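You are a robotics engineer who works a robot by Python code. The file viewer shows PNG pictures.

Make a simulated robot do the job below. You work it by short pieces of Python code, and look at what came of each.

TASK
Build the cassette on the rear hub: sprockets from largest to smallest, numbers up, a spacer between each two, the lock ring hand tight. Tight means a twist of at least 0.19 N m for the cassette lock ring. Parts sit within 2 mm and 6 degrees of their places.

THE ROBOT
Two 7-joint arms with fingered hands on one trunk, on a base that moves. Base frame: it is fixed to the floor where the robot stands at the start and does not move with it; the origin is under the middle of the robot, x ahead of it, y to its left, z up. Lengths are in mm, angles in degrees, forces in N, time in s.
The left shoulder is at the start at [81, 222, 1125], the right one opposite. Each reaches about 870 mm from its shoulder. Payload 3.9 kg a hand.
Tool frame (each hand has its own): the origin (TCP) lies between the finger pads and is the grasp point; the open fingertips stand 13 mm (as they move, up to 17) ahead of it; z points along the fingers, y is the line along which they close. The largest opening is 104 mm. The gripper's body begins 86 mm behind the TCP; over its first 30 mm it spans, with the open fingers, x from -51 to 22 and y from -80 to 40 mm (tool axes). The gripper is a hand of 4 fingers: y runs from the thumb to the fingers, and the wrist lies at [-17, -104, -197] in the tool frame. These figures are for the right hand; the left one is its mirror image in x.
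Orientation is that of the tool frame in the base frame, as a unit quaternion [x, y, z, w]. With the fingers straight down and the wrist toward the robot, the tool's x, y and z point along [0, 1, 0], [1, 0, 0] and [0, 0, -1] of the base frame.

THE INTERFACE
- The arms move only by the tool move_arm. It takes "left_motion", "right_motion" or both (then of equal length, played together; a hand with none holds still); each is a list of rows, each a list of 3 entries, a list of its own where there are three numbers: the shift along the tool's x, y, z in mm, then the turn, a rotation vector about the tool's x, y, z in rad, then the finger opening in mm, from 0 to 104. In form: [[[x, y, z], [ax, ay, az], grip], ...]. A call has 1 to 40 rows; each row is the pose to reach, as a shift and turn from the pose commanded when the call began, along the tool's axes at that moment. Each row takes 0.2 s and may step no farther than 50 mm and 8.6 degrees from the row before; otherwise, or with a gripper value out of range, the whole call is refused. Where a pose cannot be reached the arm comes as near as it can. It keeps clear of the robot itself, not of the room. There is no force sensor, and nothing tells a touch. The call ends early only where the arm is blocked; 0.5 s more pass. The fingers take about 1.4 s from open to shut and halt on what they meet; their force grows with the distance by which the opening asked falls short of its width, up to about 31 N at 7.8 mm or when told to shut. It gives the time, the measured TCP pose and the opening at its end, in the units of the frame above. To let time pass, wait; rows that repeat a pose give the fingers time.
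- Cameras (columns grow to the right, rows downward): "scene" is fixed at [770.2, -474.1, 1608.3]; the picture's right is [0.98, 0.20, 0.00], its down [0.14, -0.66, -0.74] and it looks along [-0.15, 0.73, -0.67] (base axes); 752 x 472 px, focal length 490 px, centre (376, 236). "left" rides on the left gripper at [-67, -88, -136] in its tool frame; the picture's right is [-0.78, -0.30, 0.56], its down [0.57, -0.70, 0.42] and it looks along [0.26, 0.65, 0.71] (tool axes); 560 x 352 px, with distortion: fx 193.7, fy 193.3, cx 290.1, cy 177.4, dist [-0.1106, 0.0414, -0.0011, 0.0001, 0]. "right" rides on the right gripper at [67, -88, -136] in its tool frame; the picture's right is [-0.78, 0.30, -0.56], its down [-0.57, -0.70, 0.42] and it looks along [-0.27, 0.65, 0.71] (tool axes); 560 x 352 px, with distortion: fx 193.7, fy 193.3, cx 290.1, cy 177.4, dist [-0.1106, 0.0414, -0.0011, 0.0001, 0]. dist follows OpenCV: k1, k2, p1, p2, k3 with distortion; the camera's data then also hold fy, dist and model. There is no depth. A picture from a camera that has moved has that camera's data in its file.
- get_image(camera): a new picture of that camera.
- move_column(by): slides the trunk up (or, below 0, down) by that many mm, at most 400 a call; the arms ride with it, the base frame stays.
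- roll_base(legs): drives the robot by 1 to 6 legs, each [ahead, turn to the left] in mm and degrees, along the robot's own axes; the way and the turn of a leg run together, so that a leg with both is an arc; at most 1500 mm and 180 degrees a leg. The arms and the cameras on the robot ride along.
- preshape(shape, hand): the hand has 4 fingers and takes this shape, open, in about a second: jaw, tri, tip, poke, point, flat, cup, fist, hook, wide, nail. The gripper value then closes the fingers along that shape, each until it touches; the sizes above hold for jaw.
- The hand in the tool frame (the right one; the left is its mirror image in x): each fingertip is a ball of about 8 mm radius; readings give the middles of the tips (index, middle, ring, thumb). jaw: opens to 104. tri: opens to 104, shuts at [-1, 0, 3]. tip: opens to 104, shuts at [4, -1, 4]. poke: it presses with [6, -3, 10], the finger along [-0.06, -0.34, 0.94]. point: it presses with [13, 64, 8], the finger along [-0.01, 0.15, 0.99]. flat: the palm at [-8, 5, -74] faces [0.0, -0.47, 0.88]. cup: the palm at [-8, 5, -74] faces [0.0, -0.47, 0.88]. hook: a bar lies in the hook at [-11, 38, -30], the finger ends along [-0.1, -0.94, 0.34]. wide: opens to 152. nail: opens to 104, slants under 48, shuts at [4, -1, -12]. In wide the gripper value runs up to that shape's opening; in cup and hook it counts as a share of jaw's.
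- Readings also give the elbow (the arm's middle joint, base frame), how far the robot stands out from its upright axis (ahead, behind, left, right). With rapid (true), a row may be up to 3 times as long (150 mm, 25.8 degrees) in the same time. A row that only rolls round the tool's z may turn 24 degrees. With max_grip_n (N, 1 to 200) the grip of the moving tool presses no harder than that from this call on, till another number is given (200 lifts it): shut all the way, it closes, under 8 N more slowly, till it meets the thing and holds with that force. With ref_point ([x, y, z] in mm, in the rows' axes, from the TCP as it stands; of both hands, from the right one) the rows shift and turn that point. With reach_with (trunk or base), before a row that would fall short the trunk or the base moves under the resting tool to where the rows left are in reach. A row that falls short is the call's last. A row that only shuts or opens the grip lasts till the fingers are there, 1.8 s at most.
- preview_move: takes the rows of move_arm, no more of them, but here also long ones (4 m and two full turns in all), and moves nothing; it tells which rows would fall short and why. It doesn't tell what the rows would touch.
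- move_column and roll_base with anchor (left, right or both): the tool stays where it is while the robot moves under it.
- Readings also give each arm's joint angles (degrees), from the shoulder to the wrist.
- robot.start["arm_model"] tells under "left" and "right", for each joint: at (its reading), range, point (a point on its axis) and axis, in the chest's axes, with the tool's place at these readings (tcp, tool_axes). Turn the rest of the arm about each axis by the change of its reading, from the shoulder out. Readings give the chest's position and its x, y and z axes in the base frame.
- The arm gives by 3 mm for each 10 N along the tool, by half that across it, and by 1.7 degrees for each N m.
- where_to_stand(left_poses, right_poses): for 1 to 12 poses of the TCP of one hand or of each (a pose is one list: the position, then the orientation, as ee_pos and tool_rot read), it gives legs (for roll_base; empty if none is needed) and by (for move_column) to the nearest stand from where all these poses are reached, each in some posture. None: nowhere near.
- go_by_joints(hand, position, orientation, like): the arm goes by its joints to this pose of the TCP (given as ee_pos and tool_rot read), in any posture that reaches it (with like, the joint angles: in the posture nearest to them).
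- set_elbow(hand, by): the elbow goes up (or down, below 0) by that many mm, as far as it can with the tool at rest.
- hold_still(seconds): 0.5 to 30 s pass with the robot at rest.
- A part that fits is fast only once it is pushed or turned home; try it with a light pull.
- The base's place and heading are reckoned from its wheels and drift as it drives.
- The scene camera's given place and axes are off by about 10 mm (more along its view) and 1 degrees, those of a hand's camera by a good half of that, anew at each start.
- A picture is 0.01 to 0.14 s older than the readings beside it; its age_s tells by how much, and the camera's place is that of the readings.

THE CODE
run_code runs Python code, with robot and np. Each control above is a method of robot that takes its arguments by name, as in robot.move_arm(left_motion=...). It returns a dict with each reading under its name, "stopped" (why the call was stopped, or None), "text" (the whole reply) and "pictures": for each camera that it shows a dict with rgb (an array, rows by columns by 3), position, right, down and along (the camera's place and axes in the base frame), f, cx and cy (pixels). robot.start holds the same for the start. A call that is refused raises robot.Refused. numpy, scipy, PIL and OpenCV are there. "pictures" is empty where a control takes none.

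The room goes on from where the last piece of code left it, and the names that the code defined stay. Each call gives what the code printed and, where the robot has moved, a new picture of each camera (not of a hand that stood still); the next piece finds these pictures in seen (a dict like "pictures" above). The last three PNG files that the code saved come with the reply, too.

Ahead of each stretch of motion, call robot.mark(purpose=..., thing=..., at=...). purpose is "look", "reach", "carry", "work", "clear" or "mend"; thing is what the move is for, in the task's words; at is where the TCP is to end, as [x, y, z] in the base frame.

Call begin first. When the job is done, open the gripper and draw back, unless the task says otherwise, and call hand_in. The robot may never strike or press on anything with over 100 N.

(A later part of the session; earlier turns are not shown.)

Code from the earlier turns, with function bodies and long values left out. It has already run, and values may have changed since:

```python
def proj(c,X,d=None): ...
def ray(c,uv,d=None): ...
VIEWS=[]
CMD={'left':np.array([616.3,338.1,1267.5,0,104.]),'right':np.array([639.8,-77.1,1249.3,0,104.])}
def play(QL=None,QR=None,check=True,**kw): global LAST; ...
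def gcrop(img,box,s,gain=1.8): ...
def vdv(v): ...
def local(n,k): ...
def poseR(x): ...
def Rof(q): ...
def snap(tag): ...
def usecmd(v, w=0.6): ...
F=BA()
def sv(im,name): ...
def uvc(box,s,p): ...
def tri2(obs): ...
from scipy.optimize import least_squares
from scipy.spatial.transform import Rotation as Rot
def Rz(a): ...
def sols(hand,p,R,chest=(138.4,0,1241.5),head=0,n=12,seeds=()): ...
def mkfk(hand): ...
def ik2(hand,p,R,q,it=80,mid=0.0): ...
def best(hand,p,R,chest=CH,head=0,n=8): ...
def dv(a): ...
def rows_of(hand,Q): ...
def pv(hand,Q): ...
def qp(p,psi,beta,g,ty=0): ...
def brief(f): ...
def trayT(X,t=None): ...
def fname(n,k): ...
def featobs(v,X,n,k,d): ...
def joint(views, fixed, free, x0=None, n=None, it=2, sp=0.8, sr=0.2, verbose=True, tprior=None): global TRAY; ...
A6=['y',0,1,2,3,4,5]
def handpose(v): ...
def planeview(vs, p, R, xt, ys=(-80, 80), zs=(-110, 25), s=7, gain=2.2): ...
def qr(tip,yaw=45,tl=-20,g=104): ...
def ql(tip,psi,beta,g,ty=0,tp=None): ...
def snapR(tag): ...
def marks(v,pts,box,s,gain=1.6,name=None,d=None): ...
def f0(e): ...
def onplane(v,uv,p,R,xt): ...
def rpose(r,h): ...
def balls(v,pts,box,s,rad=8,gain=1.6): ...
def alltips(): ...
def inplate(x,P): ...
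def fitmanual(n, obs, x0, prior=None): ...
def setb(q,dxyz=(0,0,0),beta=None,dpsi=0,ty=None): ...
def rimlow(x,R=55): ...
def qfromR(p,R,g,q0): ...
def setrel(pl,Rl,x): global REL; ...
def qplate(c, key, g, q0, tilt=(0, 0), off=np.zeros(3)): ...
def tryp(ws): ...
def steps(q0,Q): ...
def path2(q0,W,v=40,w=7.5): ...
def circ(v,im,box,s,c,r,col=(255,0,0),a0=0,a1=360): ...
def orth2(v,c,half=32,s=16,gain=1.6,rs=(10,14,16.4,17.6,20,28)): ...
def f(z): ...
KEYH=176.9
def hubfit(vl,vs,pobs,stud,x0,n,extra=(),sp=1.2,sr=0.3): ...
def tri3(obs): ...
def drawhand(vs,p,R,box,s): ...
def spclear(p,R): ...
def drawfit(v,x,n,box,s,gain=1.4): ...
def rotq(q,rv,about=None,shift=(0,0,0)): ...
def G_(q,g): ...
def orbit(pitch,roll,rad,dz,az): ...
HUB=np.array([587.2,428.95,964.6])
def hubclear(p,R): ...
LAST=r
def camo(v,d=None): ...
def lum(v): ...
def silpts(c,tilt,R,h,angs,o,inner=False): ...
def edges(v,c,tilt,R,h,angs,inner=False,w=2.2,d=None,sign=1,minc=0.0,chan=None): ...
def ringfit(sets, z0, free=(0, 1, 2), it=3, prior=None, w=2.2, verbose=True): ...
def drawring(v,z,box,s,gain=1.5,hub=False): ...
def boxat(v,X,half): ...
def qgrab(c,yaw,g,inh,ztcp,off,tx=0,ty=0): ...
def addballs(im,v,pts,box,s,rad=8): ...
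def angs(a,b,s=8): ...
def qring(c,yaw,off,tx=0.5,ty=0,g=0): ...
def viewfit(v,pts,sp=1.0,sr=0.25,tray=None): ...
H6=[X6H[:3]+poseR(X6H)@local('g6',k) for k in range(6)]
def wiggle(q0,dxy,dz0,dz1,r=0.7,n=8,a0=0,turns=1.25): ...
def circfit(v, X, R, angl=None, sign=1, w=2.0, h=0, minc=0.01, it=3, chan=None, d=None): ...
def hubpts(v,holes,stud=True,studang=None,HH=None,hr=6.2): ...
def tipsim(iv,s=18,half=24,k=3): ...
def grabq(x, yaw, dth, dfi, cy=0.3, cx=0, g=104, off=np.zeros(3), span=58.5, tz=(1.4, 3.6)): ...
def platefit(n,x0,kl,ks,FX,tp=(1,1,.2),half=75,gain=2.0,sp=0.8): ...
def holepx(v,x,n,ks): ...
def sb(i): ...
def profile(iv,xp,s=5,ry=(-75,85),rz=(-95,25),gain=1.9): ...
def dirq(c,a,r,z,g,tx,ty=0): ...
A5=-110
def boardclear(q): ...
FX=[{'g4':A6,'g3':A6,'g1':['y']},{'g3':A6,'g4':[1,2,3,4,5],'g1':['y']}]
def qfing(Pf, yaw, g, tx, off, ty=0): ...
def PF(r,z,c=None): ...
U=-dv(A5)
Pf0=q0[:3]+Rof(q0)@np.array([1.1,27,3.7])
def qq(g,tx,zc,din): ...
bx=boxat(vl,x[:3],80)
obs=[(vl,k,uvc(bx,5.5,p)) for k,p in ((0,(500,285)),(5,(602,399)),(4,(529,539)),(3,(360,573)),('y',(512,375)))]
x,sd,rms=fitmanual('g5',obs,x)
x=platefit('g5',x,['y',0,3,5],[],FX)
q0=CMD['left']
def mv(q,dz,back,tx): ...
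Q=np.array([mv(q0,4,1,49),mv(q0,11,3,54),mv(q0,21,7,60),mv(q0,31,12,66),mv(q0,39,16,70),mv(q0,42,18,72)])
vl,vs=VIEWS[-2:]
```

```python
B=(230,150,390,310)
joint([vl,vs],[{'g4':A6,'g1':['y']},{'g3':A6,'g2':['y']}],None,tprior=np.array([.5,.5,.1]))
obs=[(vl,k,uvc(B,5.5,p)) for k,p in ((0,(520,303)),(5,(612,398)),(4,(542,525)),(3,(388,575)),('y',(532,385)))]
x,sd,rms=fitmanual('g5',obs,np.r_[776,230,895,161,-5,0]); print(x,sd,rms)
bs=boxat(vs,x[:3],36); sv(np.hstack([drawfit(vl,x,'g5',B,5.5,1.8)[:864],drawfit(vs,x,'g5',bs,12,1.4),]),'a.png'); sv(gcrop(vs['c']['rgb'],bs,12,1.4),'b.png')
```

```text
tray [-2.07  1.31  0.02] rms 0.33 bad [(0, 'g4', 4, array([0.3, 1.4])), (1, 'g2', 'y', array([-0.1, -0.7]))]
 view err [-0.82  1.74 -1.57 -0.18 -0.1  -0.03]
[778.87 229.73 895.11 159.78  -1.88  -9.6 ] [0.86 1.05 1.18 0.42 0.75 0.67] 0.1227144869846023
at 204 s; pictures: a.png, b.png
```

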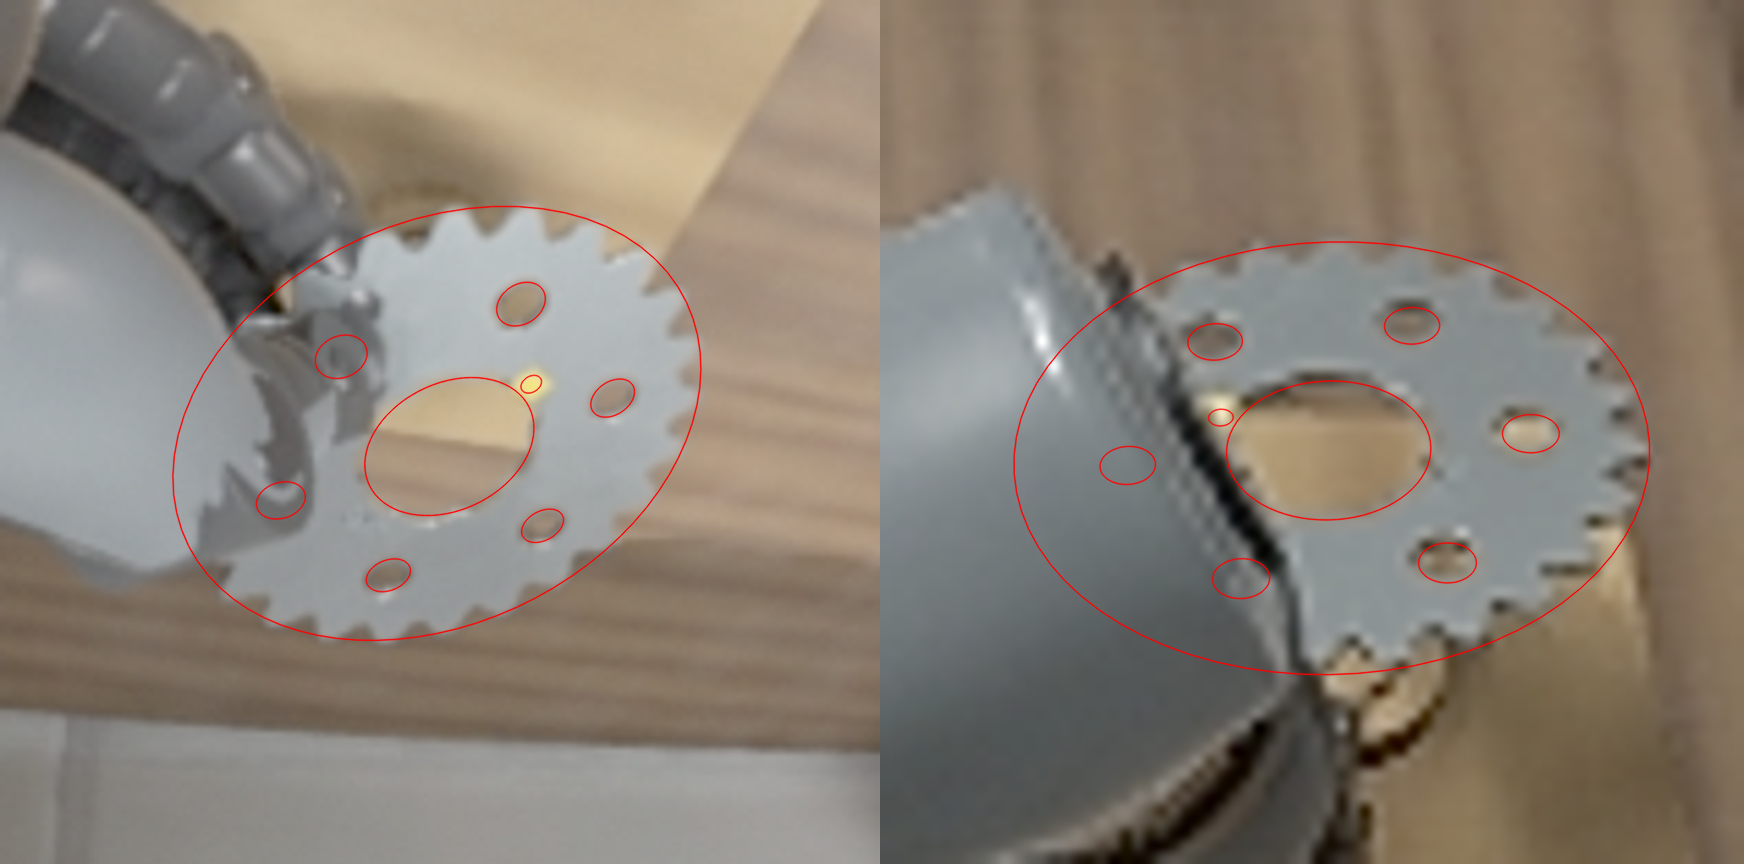

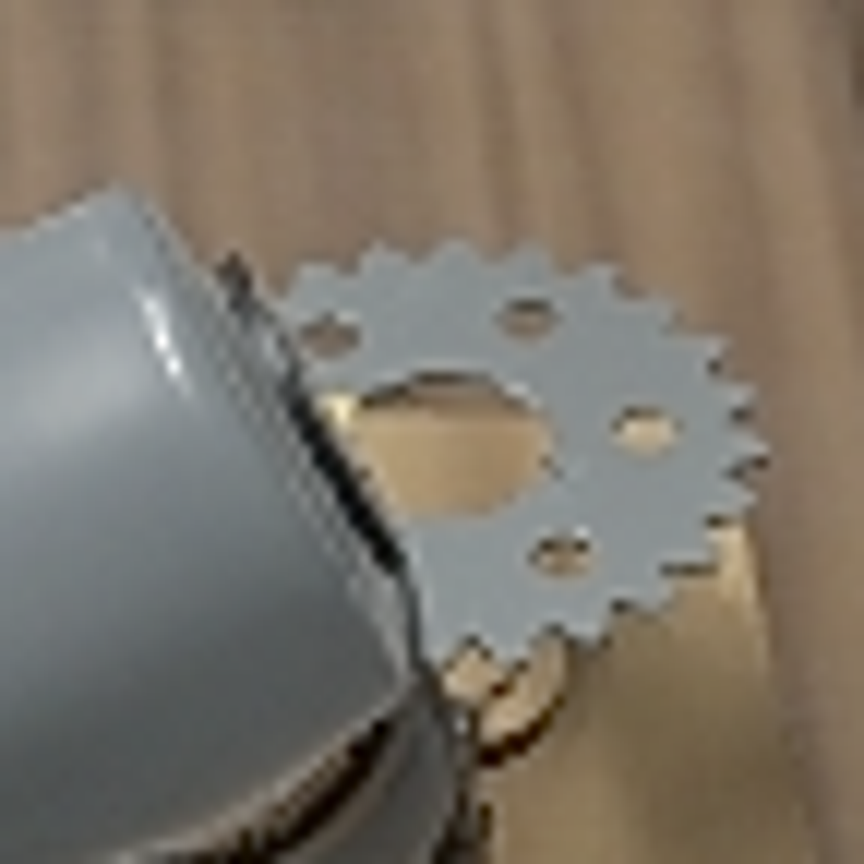

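```python
obs2=obs+[(vs,k,uvc(bs,12,p)) for k,p in ((5,(328,337)),(4,(527,320)),(3,(645,428)),(2,(562,557)))]
x,sd,rms=fitmanual('g5',obs2,x); print(x,sd,rms)
pl,Rl=handpose(vl); print(pl-CMD['left'][:3]); setrel(pl,Rl,x); print(REL[0],np.degrees(np.arcsin(REL[1][:,2])))
print(np.round(inplate(x,pl+np.array(LAST['left_fingertips'])@Rl.T),1))
OBS5=[(k,uv) for v,k,uv in obs]
off=np.array([-0.3,0.3,0.8])
ql=qplate([HUB[0],HUB[1],972],KEYH,0,np.r_[0,0,0,-95,0,72,0],off=off); print(ql)
KN=np.array([[11,22,0],[11,38,-28],[-8,24,-12],[-8,30,-32],[30,40,-35],[11,10,2],[-8,11,3]])
xh_=np.r_[HUB[:2],972,KEYH,0,0]; print(np.round(inplate(xh_,ql[:3]+off+KN@Rof(ql).T),1))
q0=CMD['left']; qa=q0+(ql-q0)*0.15; qa[2]=945; qb=q0+(ql-q0)*0.55; qb[2]=1005; qc=q0+(ql-q0)*0.9; qc[2]=1008
Q=path2(q0,[qa,qb,qc,setb(ql,(0,0,10))]); print(len(Q),pv('left',np.vstack([Q,setb(ql,(0,0,-12))]))[:300]); print([boardclear(q) for q in Q])
print([round(hubclear(q[:3],Rof(q))) for q in Q])
```

```text
[777.95 228.71 896.46 160.05  -2.31  -9.35] [0.24 0.34 0.39 0.3  0.53 0.42] 0.183918233966197
[ 0.74 -0.92  2.82]
[ 0.98 -5.94 36.64] [ -9.47 -68.98 -18.59]
[[  38.3 -125.6   -3.5]
 [  38.5  -96.1   -3.7]
 [ 101.6  -90.6   26. ]
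 [  38.3 -112.7    7.7]]
[ 585.47  392.11  977.5  -100.04    0.     70.33  -12.39]
[[  44.3  -83.5  -16. ]
 [  75.7  -88.3  -22.1]
 [  56.8 -104.4  -11. ]
 [  77.3 -101.3  -10.2]
 [  86.4  -76.3  -24.8]
 [  39.   -79.6   -5.5]
 [  38.6 -107.8   -3.6]]
10 every row is in reach
left fingertips at the last pose, as now bent (base frame): [[576.0, 392.0, 956.0], [595.0, 391.0, 955.0], [616.0, 332.0, 986.0], [584.0, 391.0, 967.0]]
[79, 86, 97, 105, 117, 132, 147, 162, 170, 171]
[219, 199, 170, 143, 118, 89, 66, 51, 31, 20]
at 204 s; pictures: scene
```

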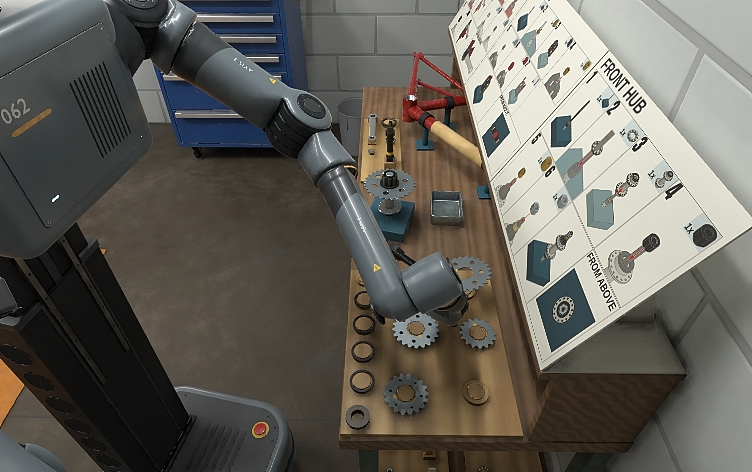

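```python
def tiltdir(deg,a):
    # plate tilt (tx,ty) with the side at direction a raised by deg
    return (deg*np.sin(np.radians(a)),-deg*np.cos(np.radians(a)))
ql=qplate([HUB[0],HUB[1],971],KEYH,0,ql,tilt=tiltdir(3,-94),off=np.array([0,0,1.2])); print(ql)
Q=path2(q0,[qa,qb,qc,setb(ql,(0,0,8)),ql]); print(len(Q))
play(Q); snap('g5 hub hover'); vl,vs=VIEWS[-2:]; usecmd(vl,0.6); print(LAST['left_joint angles'],LAST['left_elbow'])
pl,Rl=handpose(vl)
def predplate(v):
    pl,Rl=handpose(v); Rp=Rl@REL[1]; f=lambda a:Rot.from_matrix(poseR(np.r_[0,0,0,a]).T@Rp).as_rotvec()
    return np.r_[pl+Rl@REL[0],least_squares(f,[KEYH,0,0]).x]
x=predplate(vl); print(x)
bs=boxat(vs,HUB,36)
sv(np.hstack([drawfit(vl,x,'g5',B,5.4,1.8),drawfit(vs,x,'g5',bs,12,1.4)]),'a.png')
sv(np.hstack([np.array(gcrop(vl['c']['rgb'],B,5.4,1.8)),np.array(gcrop(vs['c']['rgb'],bs,12,1.4))]),'b.png')
```

```text
[ 585.2   392.79  978.   -100.18    0.     67.34  -12.13]
10
t 206.3 stopped None cmd [ 585.2   392.79  978.   -100.18    0.     67.34  -12.13] d [ 1.5  -1.89 -1.1 ] yaw -116.32 tilt [ 0.04 53.33] grip 9.4
views 140 141 cam-cmd [-0.3  -2.25  0.21] rot err [ 0.18  0.04 -0.03] tips [[-8.5, 10.8, 3.4], [10.3, 7.9, 0.8], [30.2, -4.5, -64.1], [-2.0, -0.5, -1.9]]
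[37.8, 65.9, -64.7, 111.5, 51.0, -102.0, -41.3] [361.1, 460.1, 1246.5]
[586.76 427.97 969.37 176.85  -2.82   0.16]
at 206 s; pictures: scene, left, a.png, b.png
```

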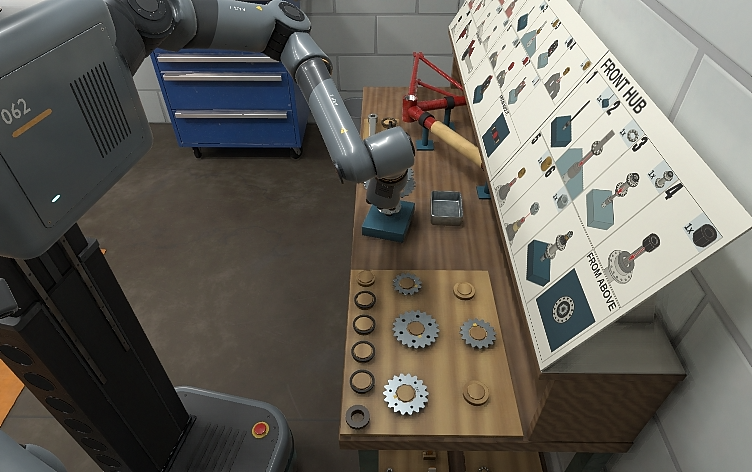

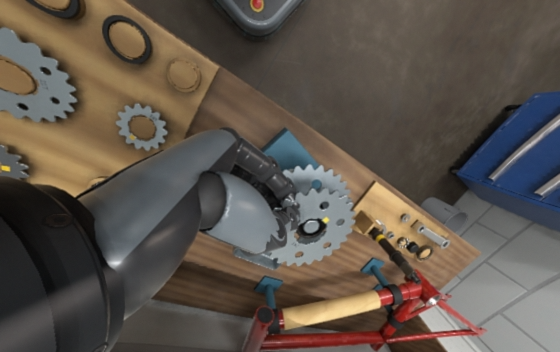

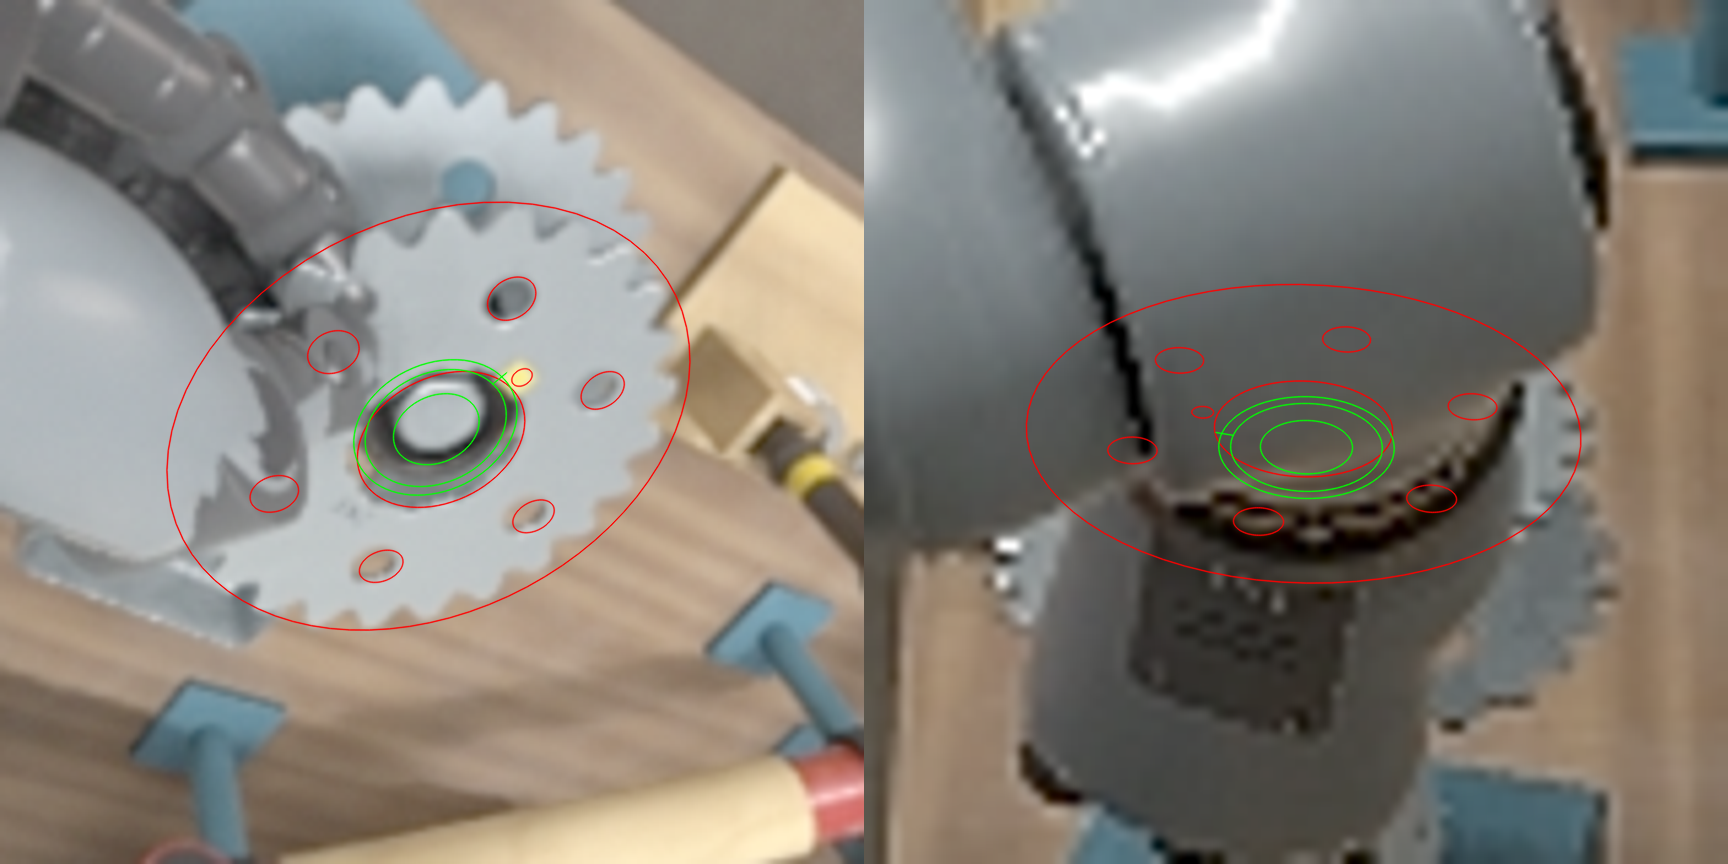

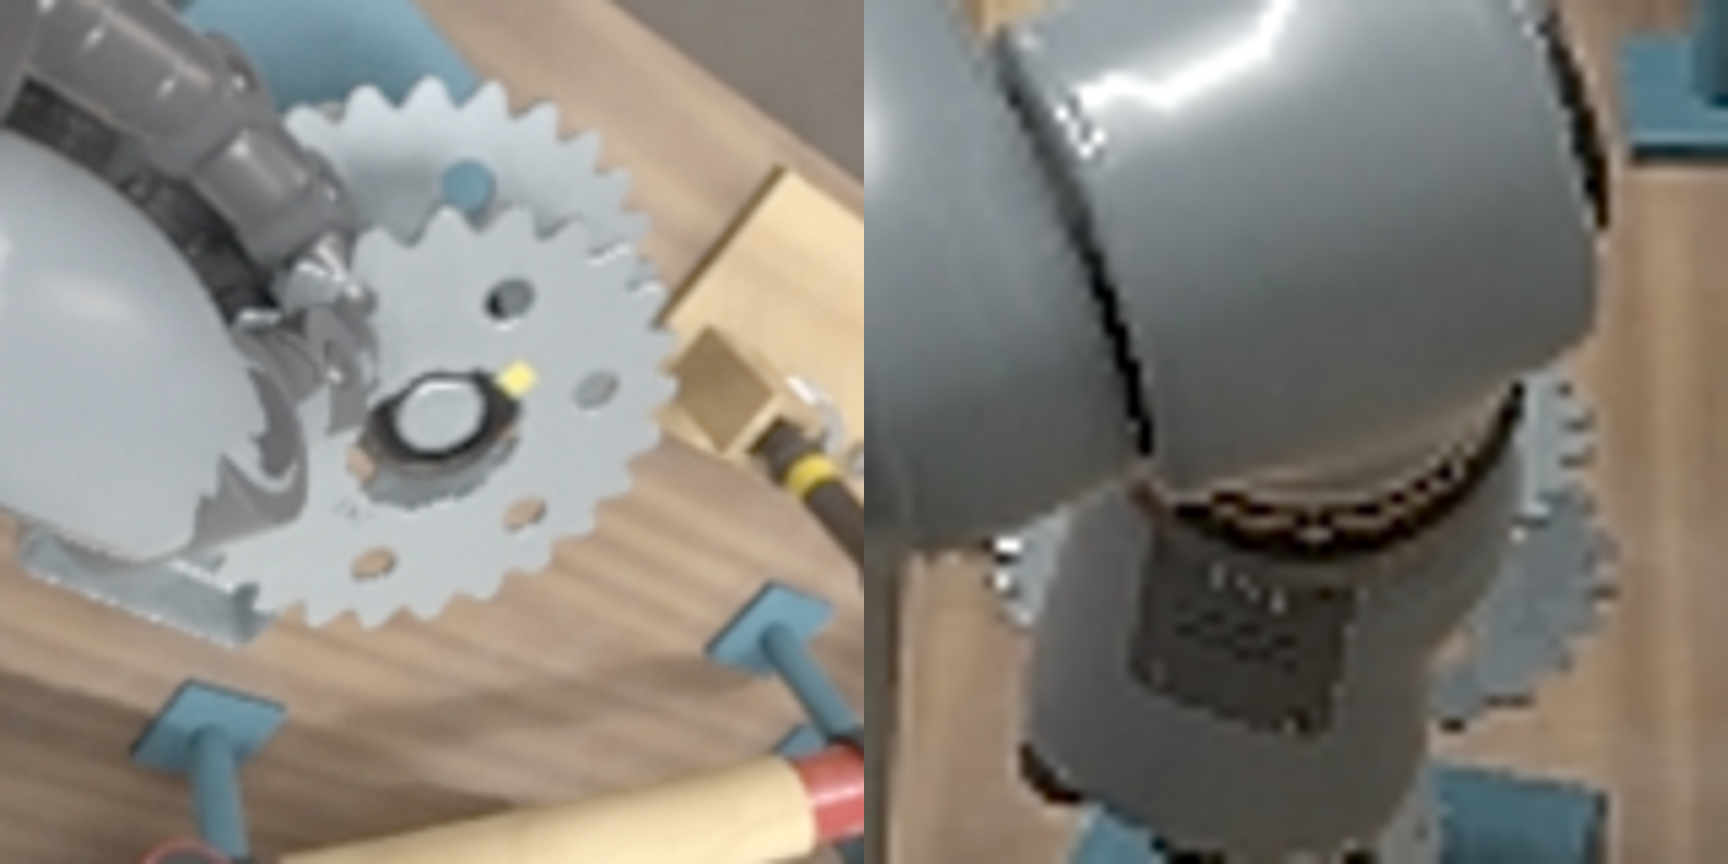

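```python
print(np.round((proj(vl['c'],np.array(H6),vdv(vl))+0.5-B[:2])*5.4))
print({k:np.round(proj(vl['c'],trayT(F[fname('g4',k)]),vdv(vl))[0]) for k in A6}, np.round(proj(vl['c'],trayT(F[fname('g1','y')]),vdv(vl))))
B2=(285,200,345,260)
sv(gcrop(vl['c']['rgb'],B2,15,1.3),'a.png'); sv(gcrop(vl['c']['rgb'],(270,155,370,275),8,1.1),'b.png')
```

```text
[[463. 204.]
 [287. 256.]
 [236. 405.]
 [349. 487.]
 [502. 438.]
 [563. 305.]]
{'y': array([-42.,  64.]), 0: array([-46.,  79.]), 1: array([ 17., 107.]), 2: array([ 50., 101.]), 3: array([41., 71.]), 4: array([-19.,  37.]), 5: array([-77.,  36.])} [[130. 138.]]
at 206 s; pictures: a.png, b.png
```

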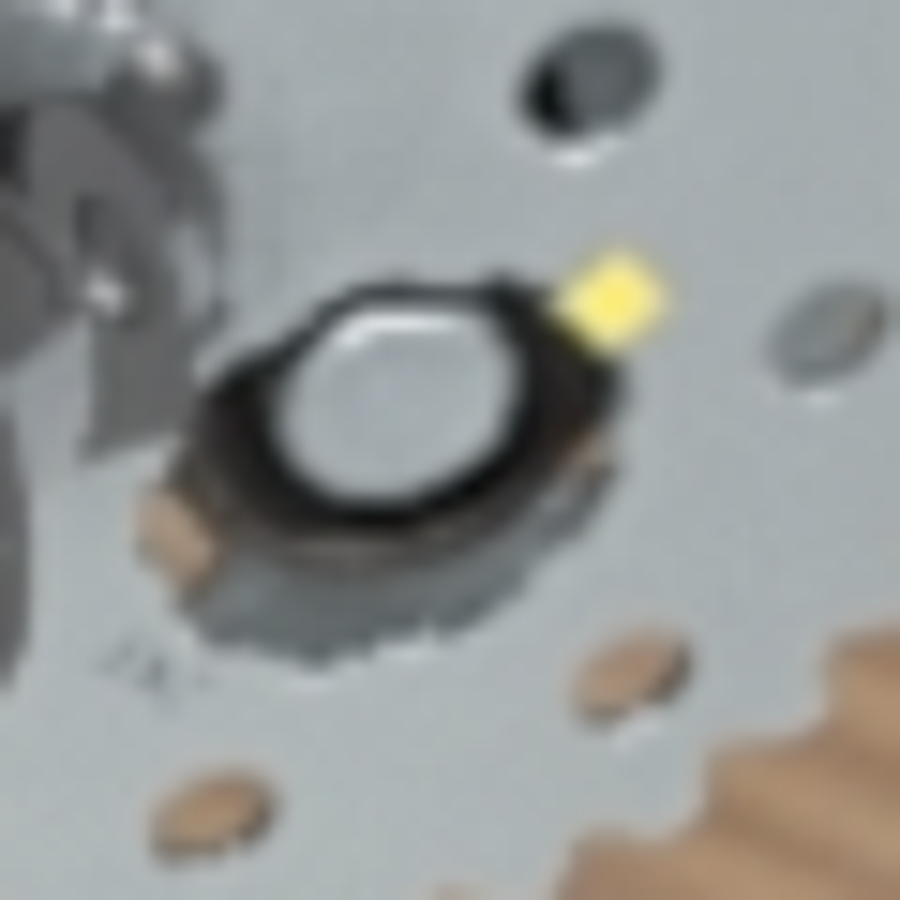

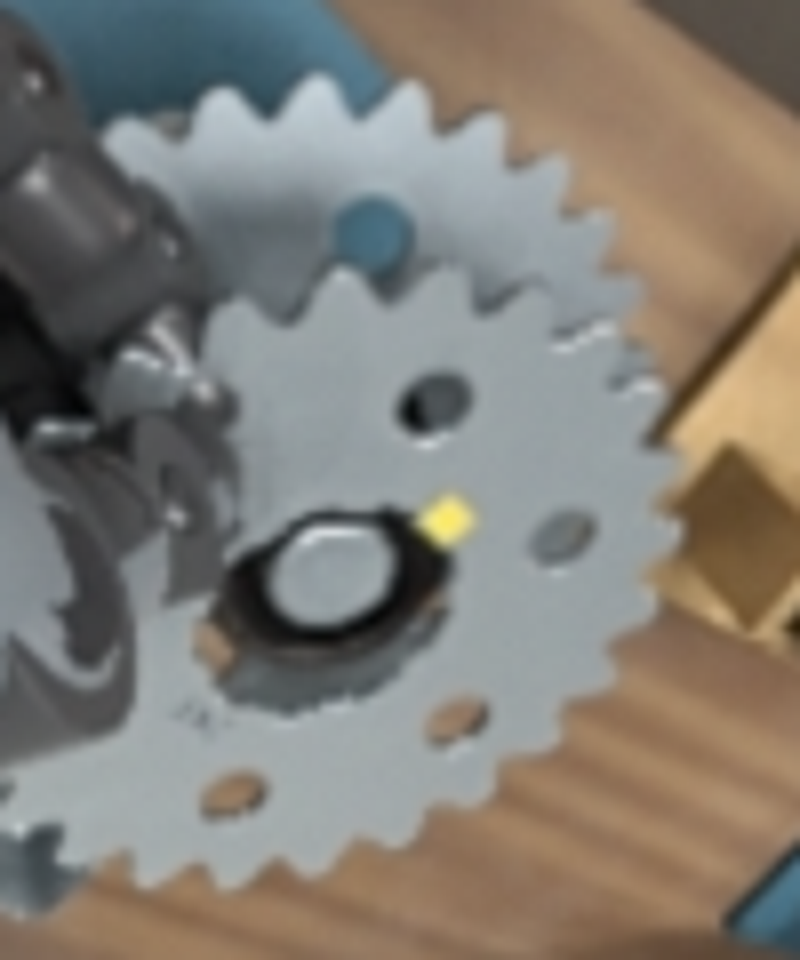

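```python
B3=(270,155,370,275)
pts=[(HUB,uvc(B2,15,(398,407)),.2),(H6[0],uvc(B3,8,(374,238)),.2)]
viewfit(vl,pts,sp=1.5,sr=0.3)
viewfit(vl,pts,sp=1.5,sr=0.3,tray={'g4':[1,2,3],'g1':['y']})
pl,Rl=handpose(vl); print('true-cmd',pl-CMD['left'][:3])
PIN=np.array([0,0,0.])
def relfit(v,ol,n,sp=0.5):
    # held plate: keep the pinch point fixed in the hand, fit the rest
    pl,Rl=handpose(v); x0=predplate(v); pin=poseR(x0).T@(pl+Rl@np.array([0,2,1])-x0[:3])
    def f(z):
        r=[(proj(v['c'],z[:3]+poseR(z)@local(n,k),v['d'])[0]-uv)/0.15 for k,uv in ol]
        r.append((z[:3]+poseR(z)@pin-(pl+Rl@np.array([0,2,1])))/sp); return np.concatenate(r)
    s=least_squares(f,x0); print('plate',s.x,'sd',np.sqrt(np.diag(np.linalg.inv(s.jac.T@s.jac))),'res',np.round(s.fun,1)); return s.x
ol=[(0,uvc(B2,15,(590,82))),(5,uvc(B2,15,(830,334))),(4,uvc(B2,15,(633,678))),(3,uvc(B2,15,(213,817))),('y',uvc(B2,15,(612,301)))]
x=relfit(vl,ol,'g5'); x2=relfit(vl,ol,'g5',sp=5)
sv(drawfit(vl,x,'g5',B3,9,1.2),'a.png')
```

```text
view err [-0.32  2.33  2.2  -0.26 -0.09 -0.03] res [ 0.3 -0.7 -0.3  1. ]
view err [ 0.76  2.87 -0.29  0.04 -0.47  0.05] res [ 0.5 -1.2 -0.4  2.8  0.3  0.2 -0.4 -0.1 -0.6 -0.1  0.7 -0.4]
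true-cmd [1.84 0.09 0.66]
plate [590.02 428.88 969.57 175.61  -4.62  -0.29] sd [0.11 0.3  0.32 0.2  0.32 0.32] res [-0.   0.5  0.2  0.2 -0.1  0.3  0.  -0.  -0.1 -1.   0.2  0.2  0.2]
plate [590.01 428.8  969.67 175.64  -4.7   -0.27] sd [0.2  0.67 0.76 0.25 0.43 0.37] res [-0.   0.6  0.2  0.1 -0.1  0.2  0.   0.1 -0.1 -1.   0.   0.   0.1]
at 206 s; pictures: a.png
```

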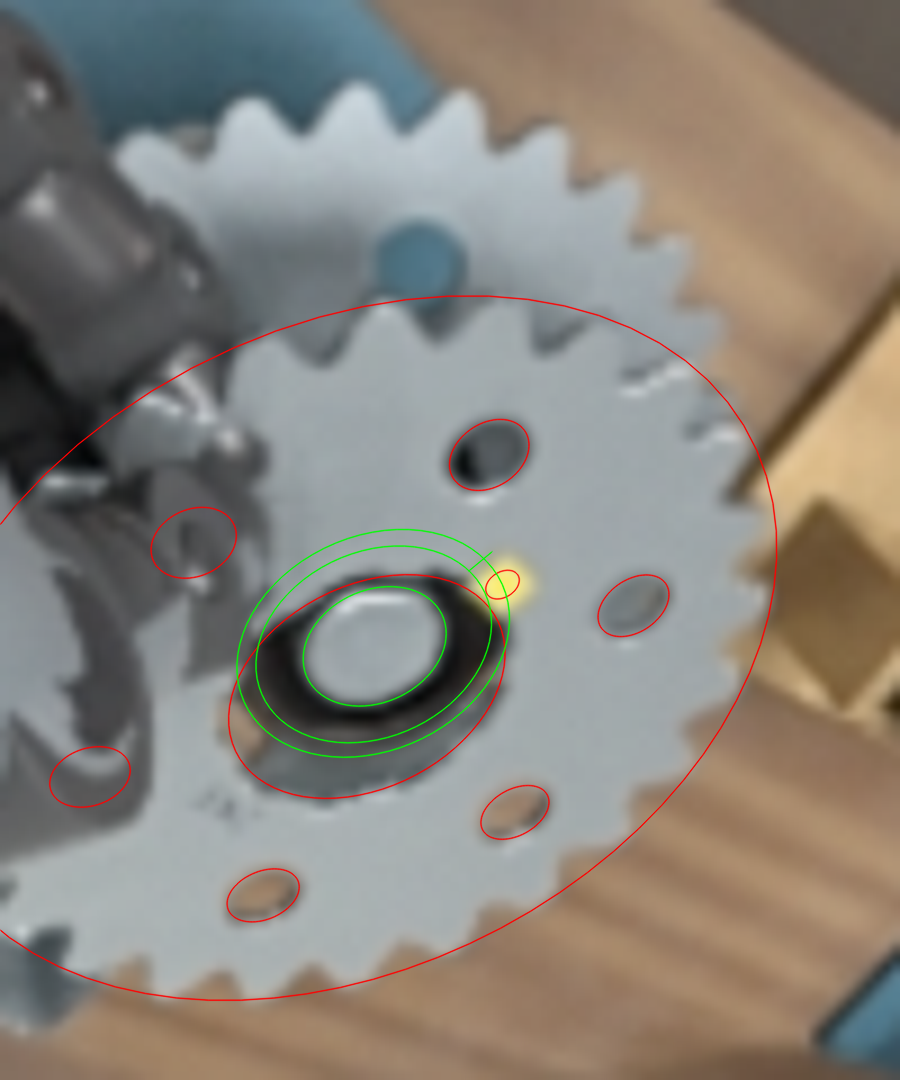

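```python
pl,Rl=handpose(vl); setrel(pl,Rl,x); off=pl-CMD['left'][:3]
def relmove(x,c,key=None,tilt=None,q=None):
    # command that takes the held part from its fitted pose x to centre c / key / tilt
    q=CMD['left'] if q is None else q
    xt=np.r_[c,x[3] if key is None else key,x[4:6] if tilt is None else tilt]
    dR=poseR(xt)@poseR(x).T; p=q[:3]+off
    return qfromR(xt[:3]+dR@(p-x[:3])-off,dR@Rof(q),q[4],q)
q1=relmove(x,[587.4,429.6,968.5],KEYH,(-4.6,0.2)); q2=relmove(x,[587.2,429.7,965.5],KEYH,(-4.6,0.2))
print(q1,q2)
play(np.array([(CMD['left']+q1)/2,q1,(q1+q2)/2,q2])); snap('g5 hook'); vl,vs=VIEWS[-2:]; usecmd(vl,0.6)
sv(gcrop(vl['c']['rgb'],B2,15,1.3),'a.png'); sv(gcrop(vl['c']['rgb'],B3,8,1.1),'b.png')
```

```text
[583.47 393.45 976.94 -99.32   0.    67.23 -12.89] [583.27 393.55 973.94 -99.32   0.    67.23 -12.89]
t 207.4 stopped None cmd [583.27 393.55 973.94 -99.32   0.    67.23 -12.89] d [ 0.63  0.05 -1.04] yaw -115.43 tilt [-1.61 53.21] grip 9.4
views 142 143 cam-cmd [-0.17 -0.37  1.11] rot err [-0.17 -0.14  0.  ] tips [[-8.5, 10.8, 3.4], [10.3, 7.9, 0.8], [30.2, -4.5, -64.1], [-2.0, -0.5, -1.9]]
at 207 s; pictures: scene, left, a.png, b.png
```

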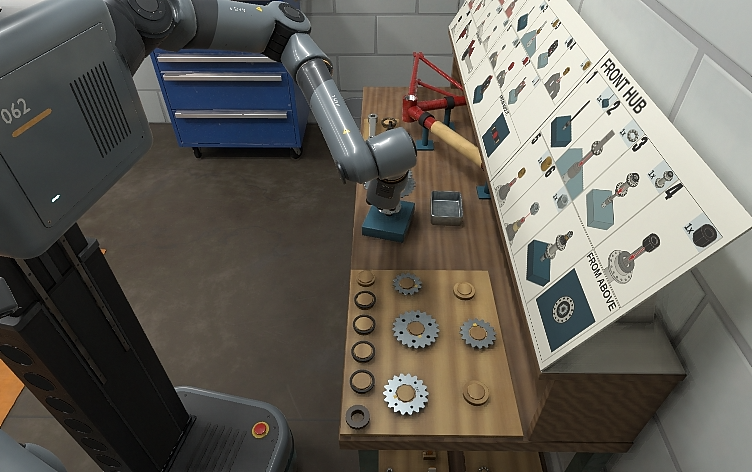

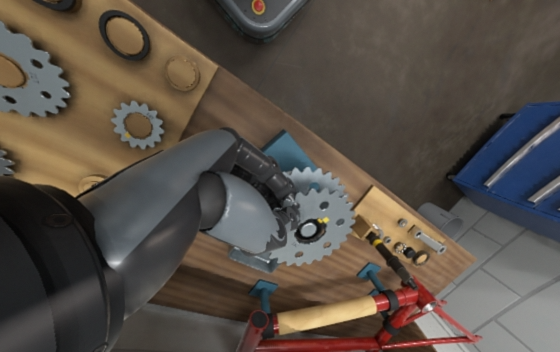

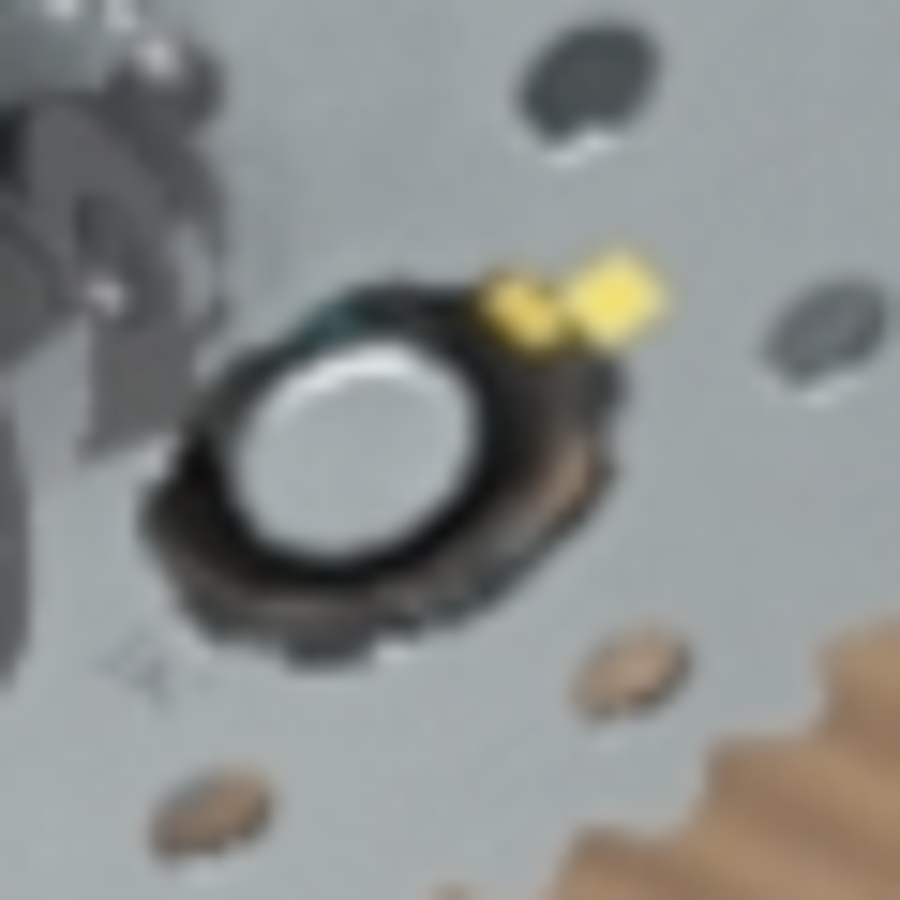

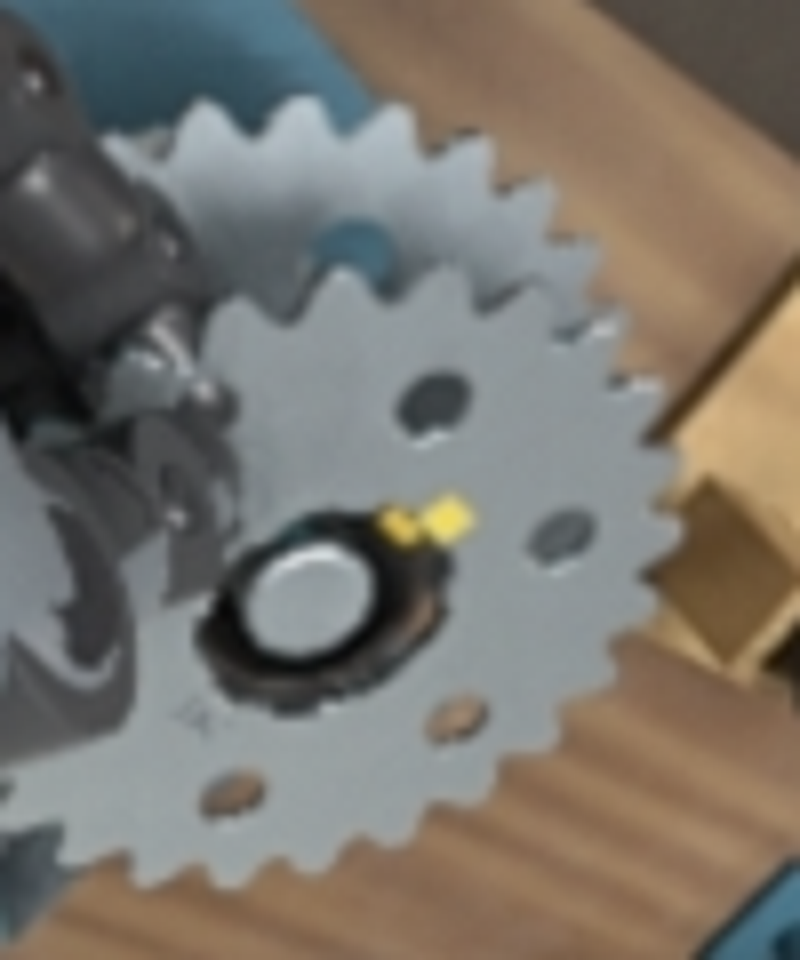

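```python
pts=[(HUB,uvc(B2,15,(357,450)),.15),(H6[0],uvc(B3,8,(354,259)),.4)]
viewfit(vl,pts,sp=2,sr=0.3,tray={'g4':[1,2,3],'g1':['y']})
pl,Rl=handpose(vl); print('true-cmd',pl-CMD['left'][:3])
ol=[(0,uvc(B2,15,(590,82))),(5,uvc(B2,15,(828,332))),(4,uvc(B2,15,(633,676))),(3,uvc(B2,15,(212,816))),('y',uvc(B2,15,(613,301)))]
x=relfit(vl,ol,'g5')
o,d_=ray(vl['c'],uvc(B2,15,(523,313)),vl['d']); o=np.ravel(o); d_=np.ravel(d_)
for zz in (963.5,964.5):
    P=o+d_*(zz-o[2])/d_[2]-HUB; print('hub mark',np.hypot(*P[:2]),np.degrees(np.arctan2(P[1],P[0])))
print('ray',d_/np.linalg.norm(d_))
sv(drawfit(vl,x,'g5',B2,15,1.5),'a.png'); sv(orth2(vl,np.r_[HUB[:2],963.8],half=26,s=17,gain=1.5,rs=(8.5,14,16.1,17.4)),'b.png')
```

```text
view err [ 0.64  3.15 -1.26  0.   -0.25 -0.04] res [-0.2 -0.3  0.7  1.4 -0.  -0.  -0.1  0.3 -0.2 -0.2  0.5  0.1]
true-cmd [1.41 1.16 1.99]
plate [586.51 430.8  966.67 177.28  -5.05   0.28] sd [0.1  0.3  0.32 0.2  0.31 0.32] res [ 0.1  0.6  0.6  0.4 -0.6  0.2  0.5  0.  -0.6 -1.3  0.   0.1  0.2]
hub mark 14.531669265152095 174.28389609529856
hub mark 14.69969827351607 177.68800336496312
ray [ 0.17  0.64 -0.75]
at 207 s; pictures: a.png, b.png
```

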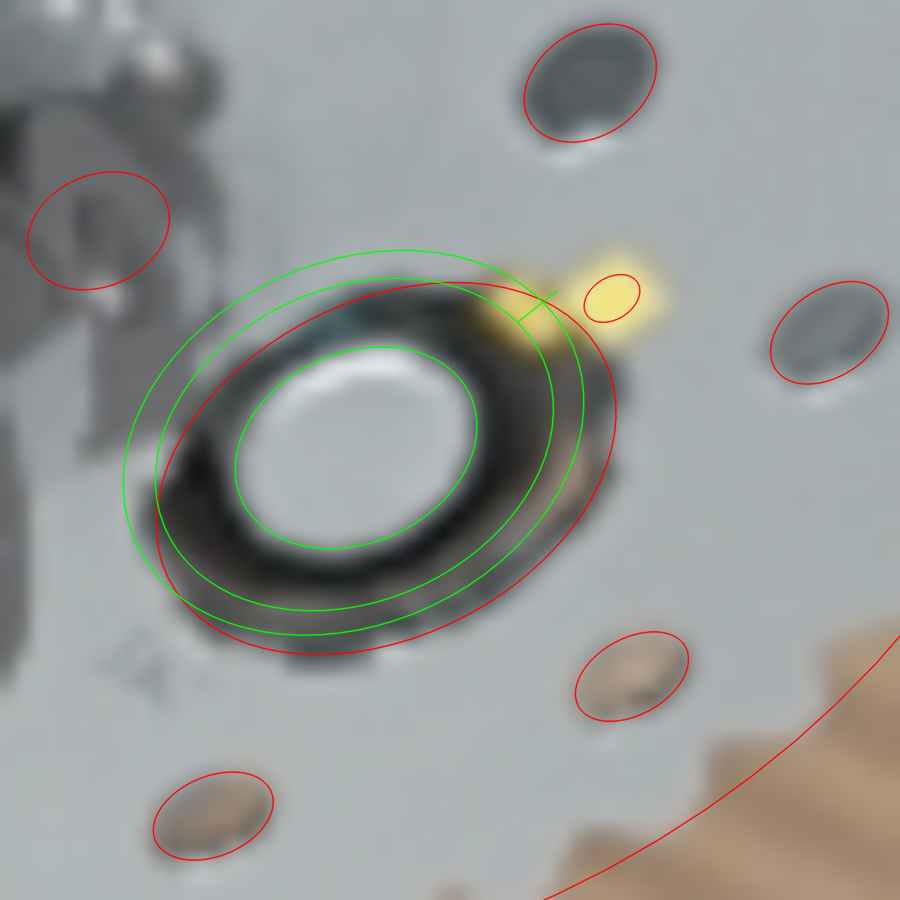

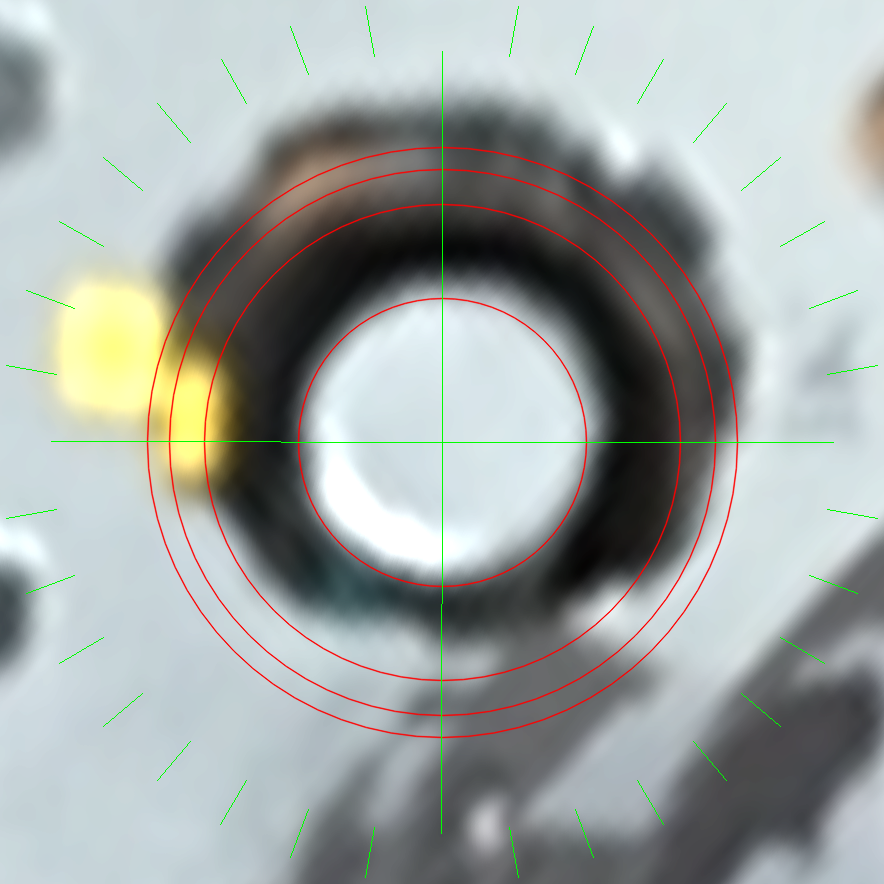

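```python
q0=CMD['left']
Q=np.array([setb(q0,(0.5,-0.3,-0.9)),setb(q0,(0.7,-1.0,-1.5)),setb(q0,(0.7,-2.3,-1.7)),setb(q0,(0.7,-2.4,-2.6)),setb(q0,(0.7,-2.1,-3.6))])
play(Q); snap('g5 hook2'); vl,vs=VIEWS[-2:]; usecmd(vl,0.6)
sv(gcrop(vl['c']['rgb'],B2,15,1.3),'a.png'); sv(gcrop(vl['c']['rgb'],B3,8,1.1),'b.png')
```

```text
t 208.5 stopped None cmd [583.97 391.45 970.34 -99.32   0.    67.23 -12.89] d [-0.57  0.65  0.46] yaw -115.43 tilt [-1.61 53.21] grip 9.4
views 144 145 cam-cmd [ 0.29 -0.1   1.91] rot err [-0.17 -0.08 -0.12] tips [[-8.5, 10.8, 3.4], [10.3, 7.9, 0.8], [30.2, -4.5, -64.1], [-2.0, -0.5, -1.9]]
at 209 s; pictures: scene, left, a.png, b.png
```

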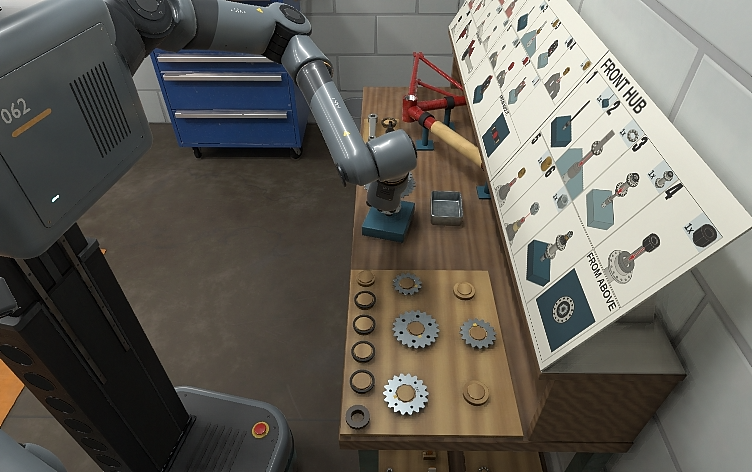

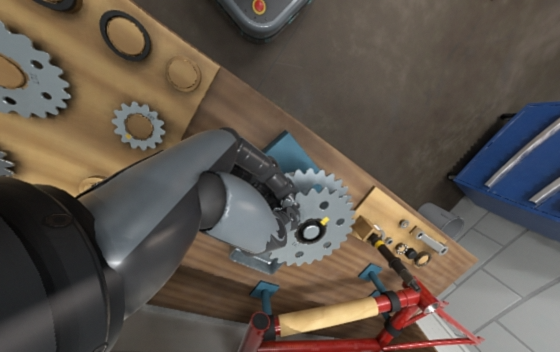

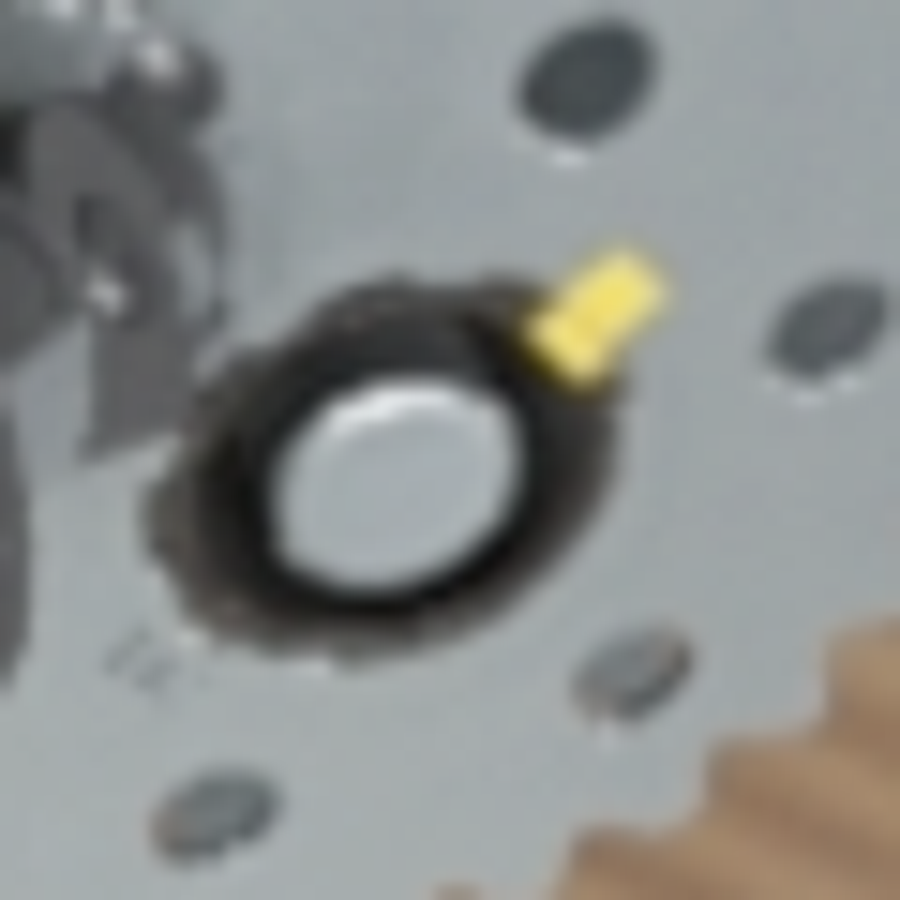

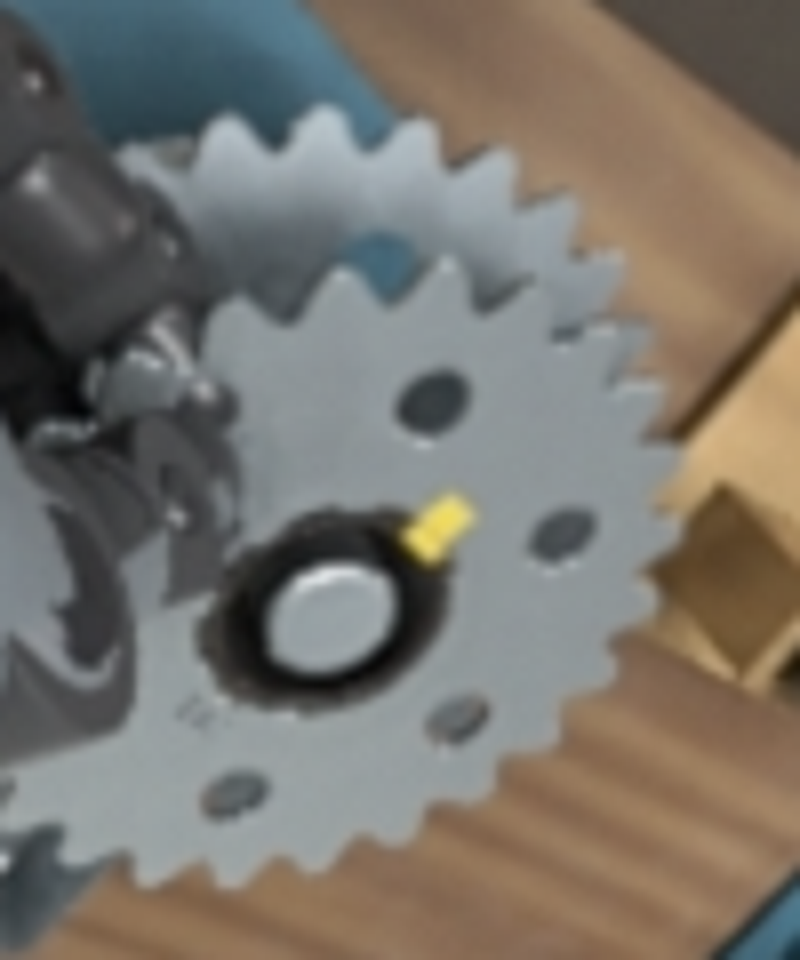

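```python
pts=[(HUB,uvc(B2,15,(397,486)),.15),(H6[0],uvc(B3,8,(380,271)),.5)]
viewfit(vl,pts,sp=2,sr=0.3,tray={'g4':[1,2,3],'g1':['y']})
pl,Rl=handpose(vl); print('true-cmd',pl-CMD['left'][:3])
ol=[(0,uvc(B2,15,(586,80))),(5,uvc(B2,15,(829,329))),(4,uvc(B2,15,(633,674))),(3,uvc(B2,15,(216,814))),('y',uvc(B2,15,(613,298)))]
x=relfit(vl,ol,'g5')
K=pl+KN@Rl.T; print(np.round(np.c_[np.hypot(*(K[:,:2]-HUB[:2]).T),K[:,2]],1))
```

```text
view err [ 0.45  3.34 -1.3   0.03 -0.25 -0.01] res [ 0.2 -0.2 -0.6  2.   0.1  0.1 -0.3 -0.  -0.3 -0.1  0.9 -0.1]
true-cmd [1.48 1.25 2.47]
plate [587.26 428.76 963.44 177.58  -4.99   0.2 ] sd [0.1  0.3  0.32 0.2  0.31 0.32] res [ 0.7  0.5  0.2  0.3  0.4 -0.1 -0.2  0.3 -1.  -1.   0.3  0.1 -0.1]
[[ 45.2 950.9]
 [ 76.9 946.7]
 [ 57.6 956.8]
 [ 78.  958.8]
 [ 87.6 944.3]
 [ 39.3 961.1]
 [ 39.  963. ]]
at 209 s; pictures: none, as the robot has not moved
```

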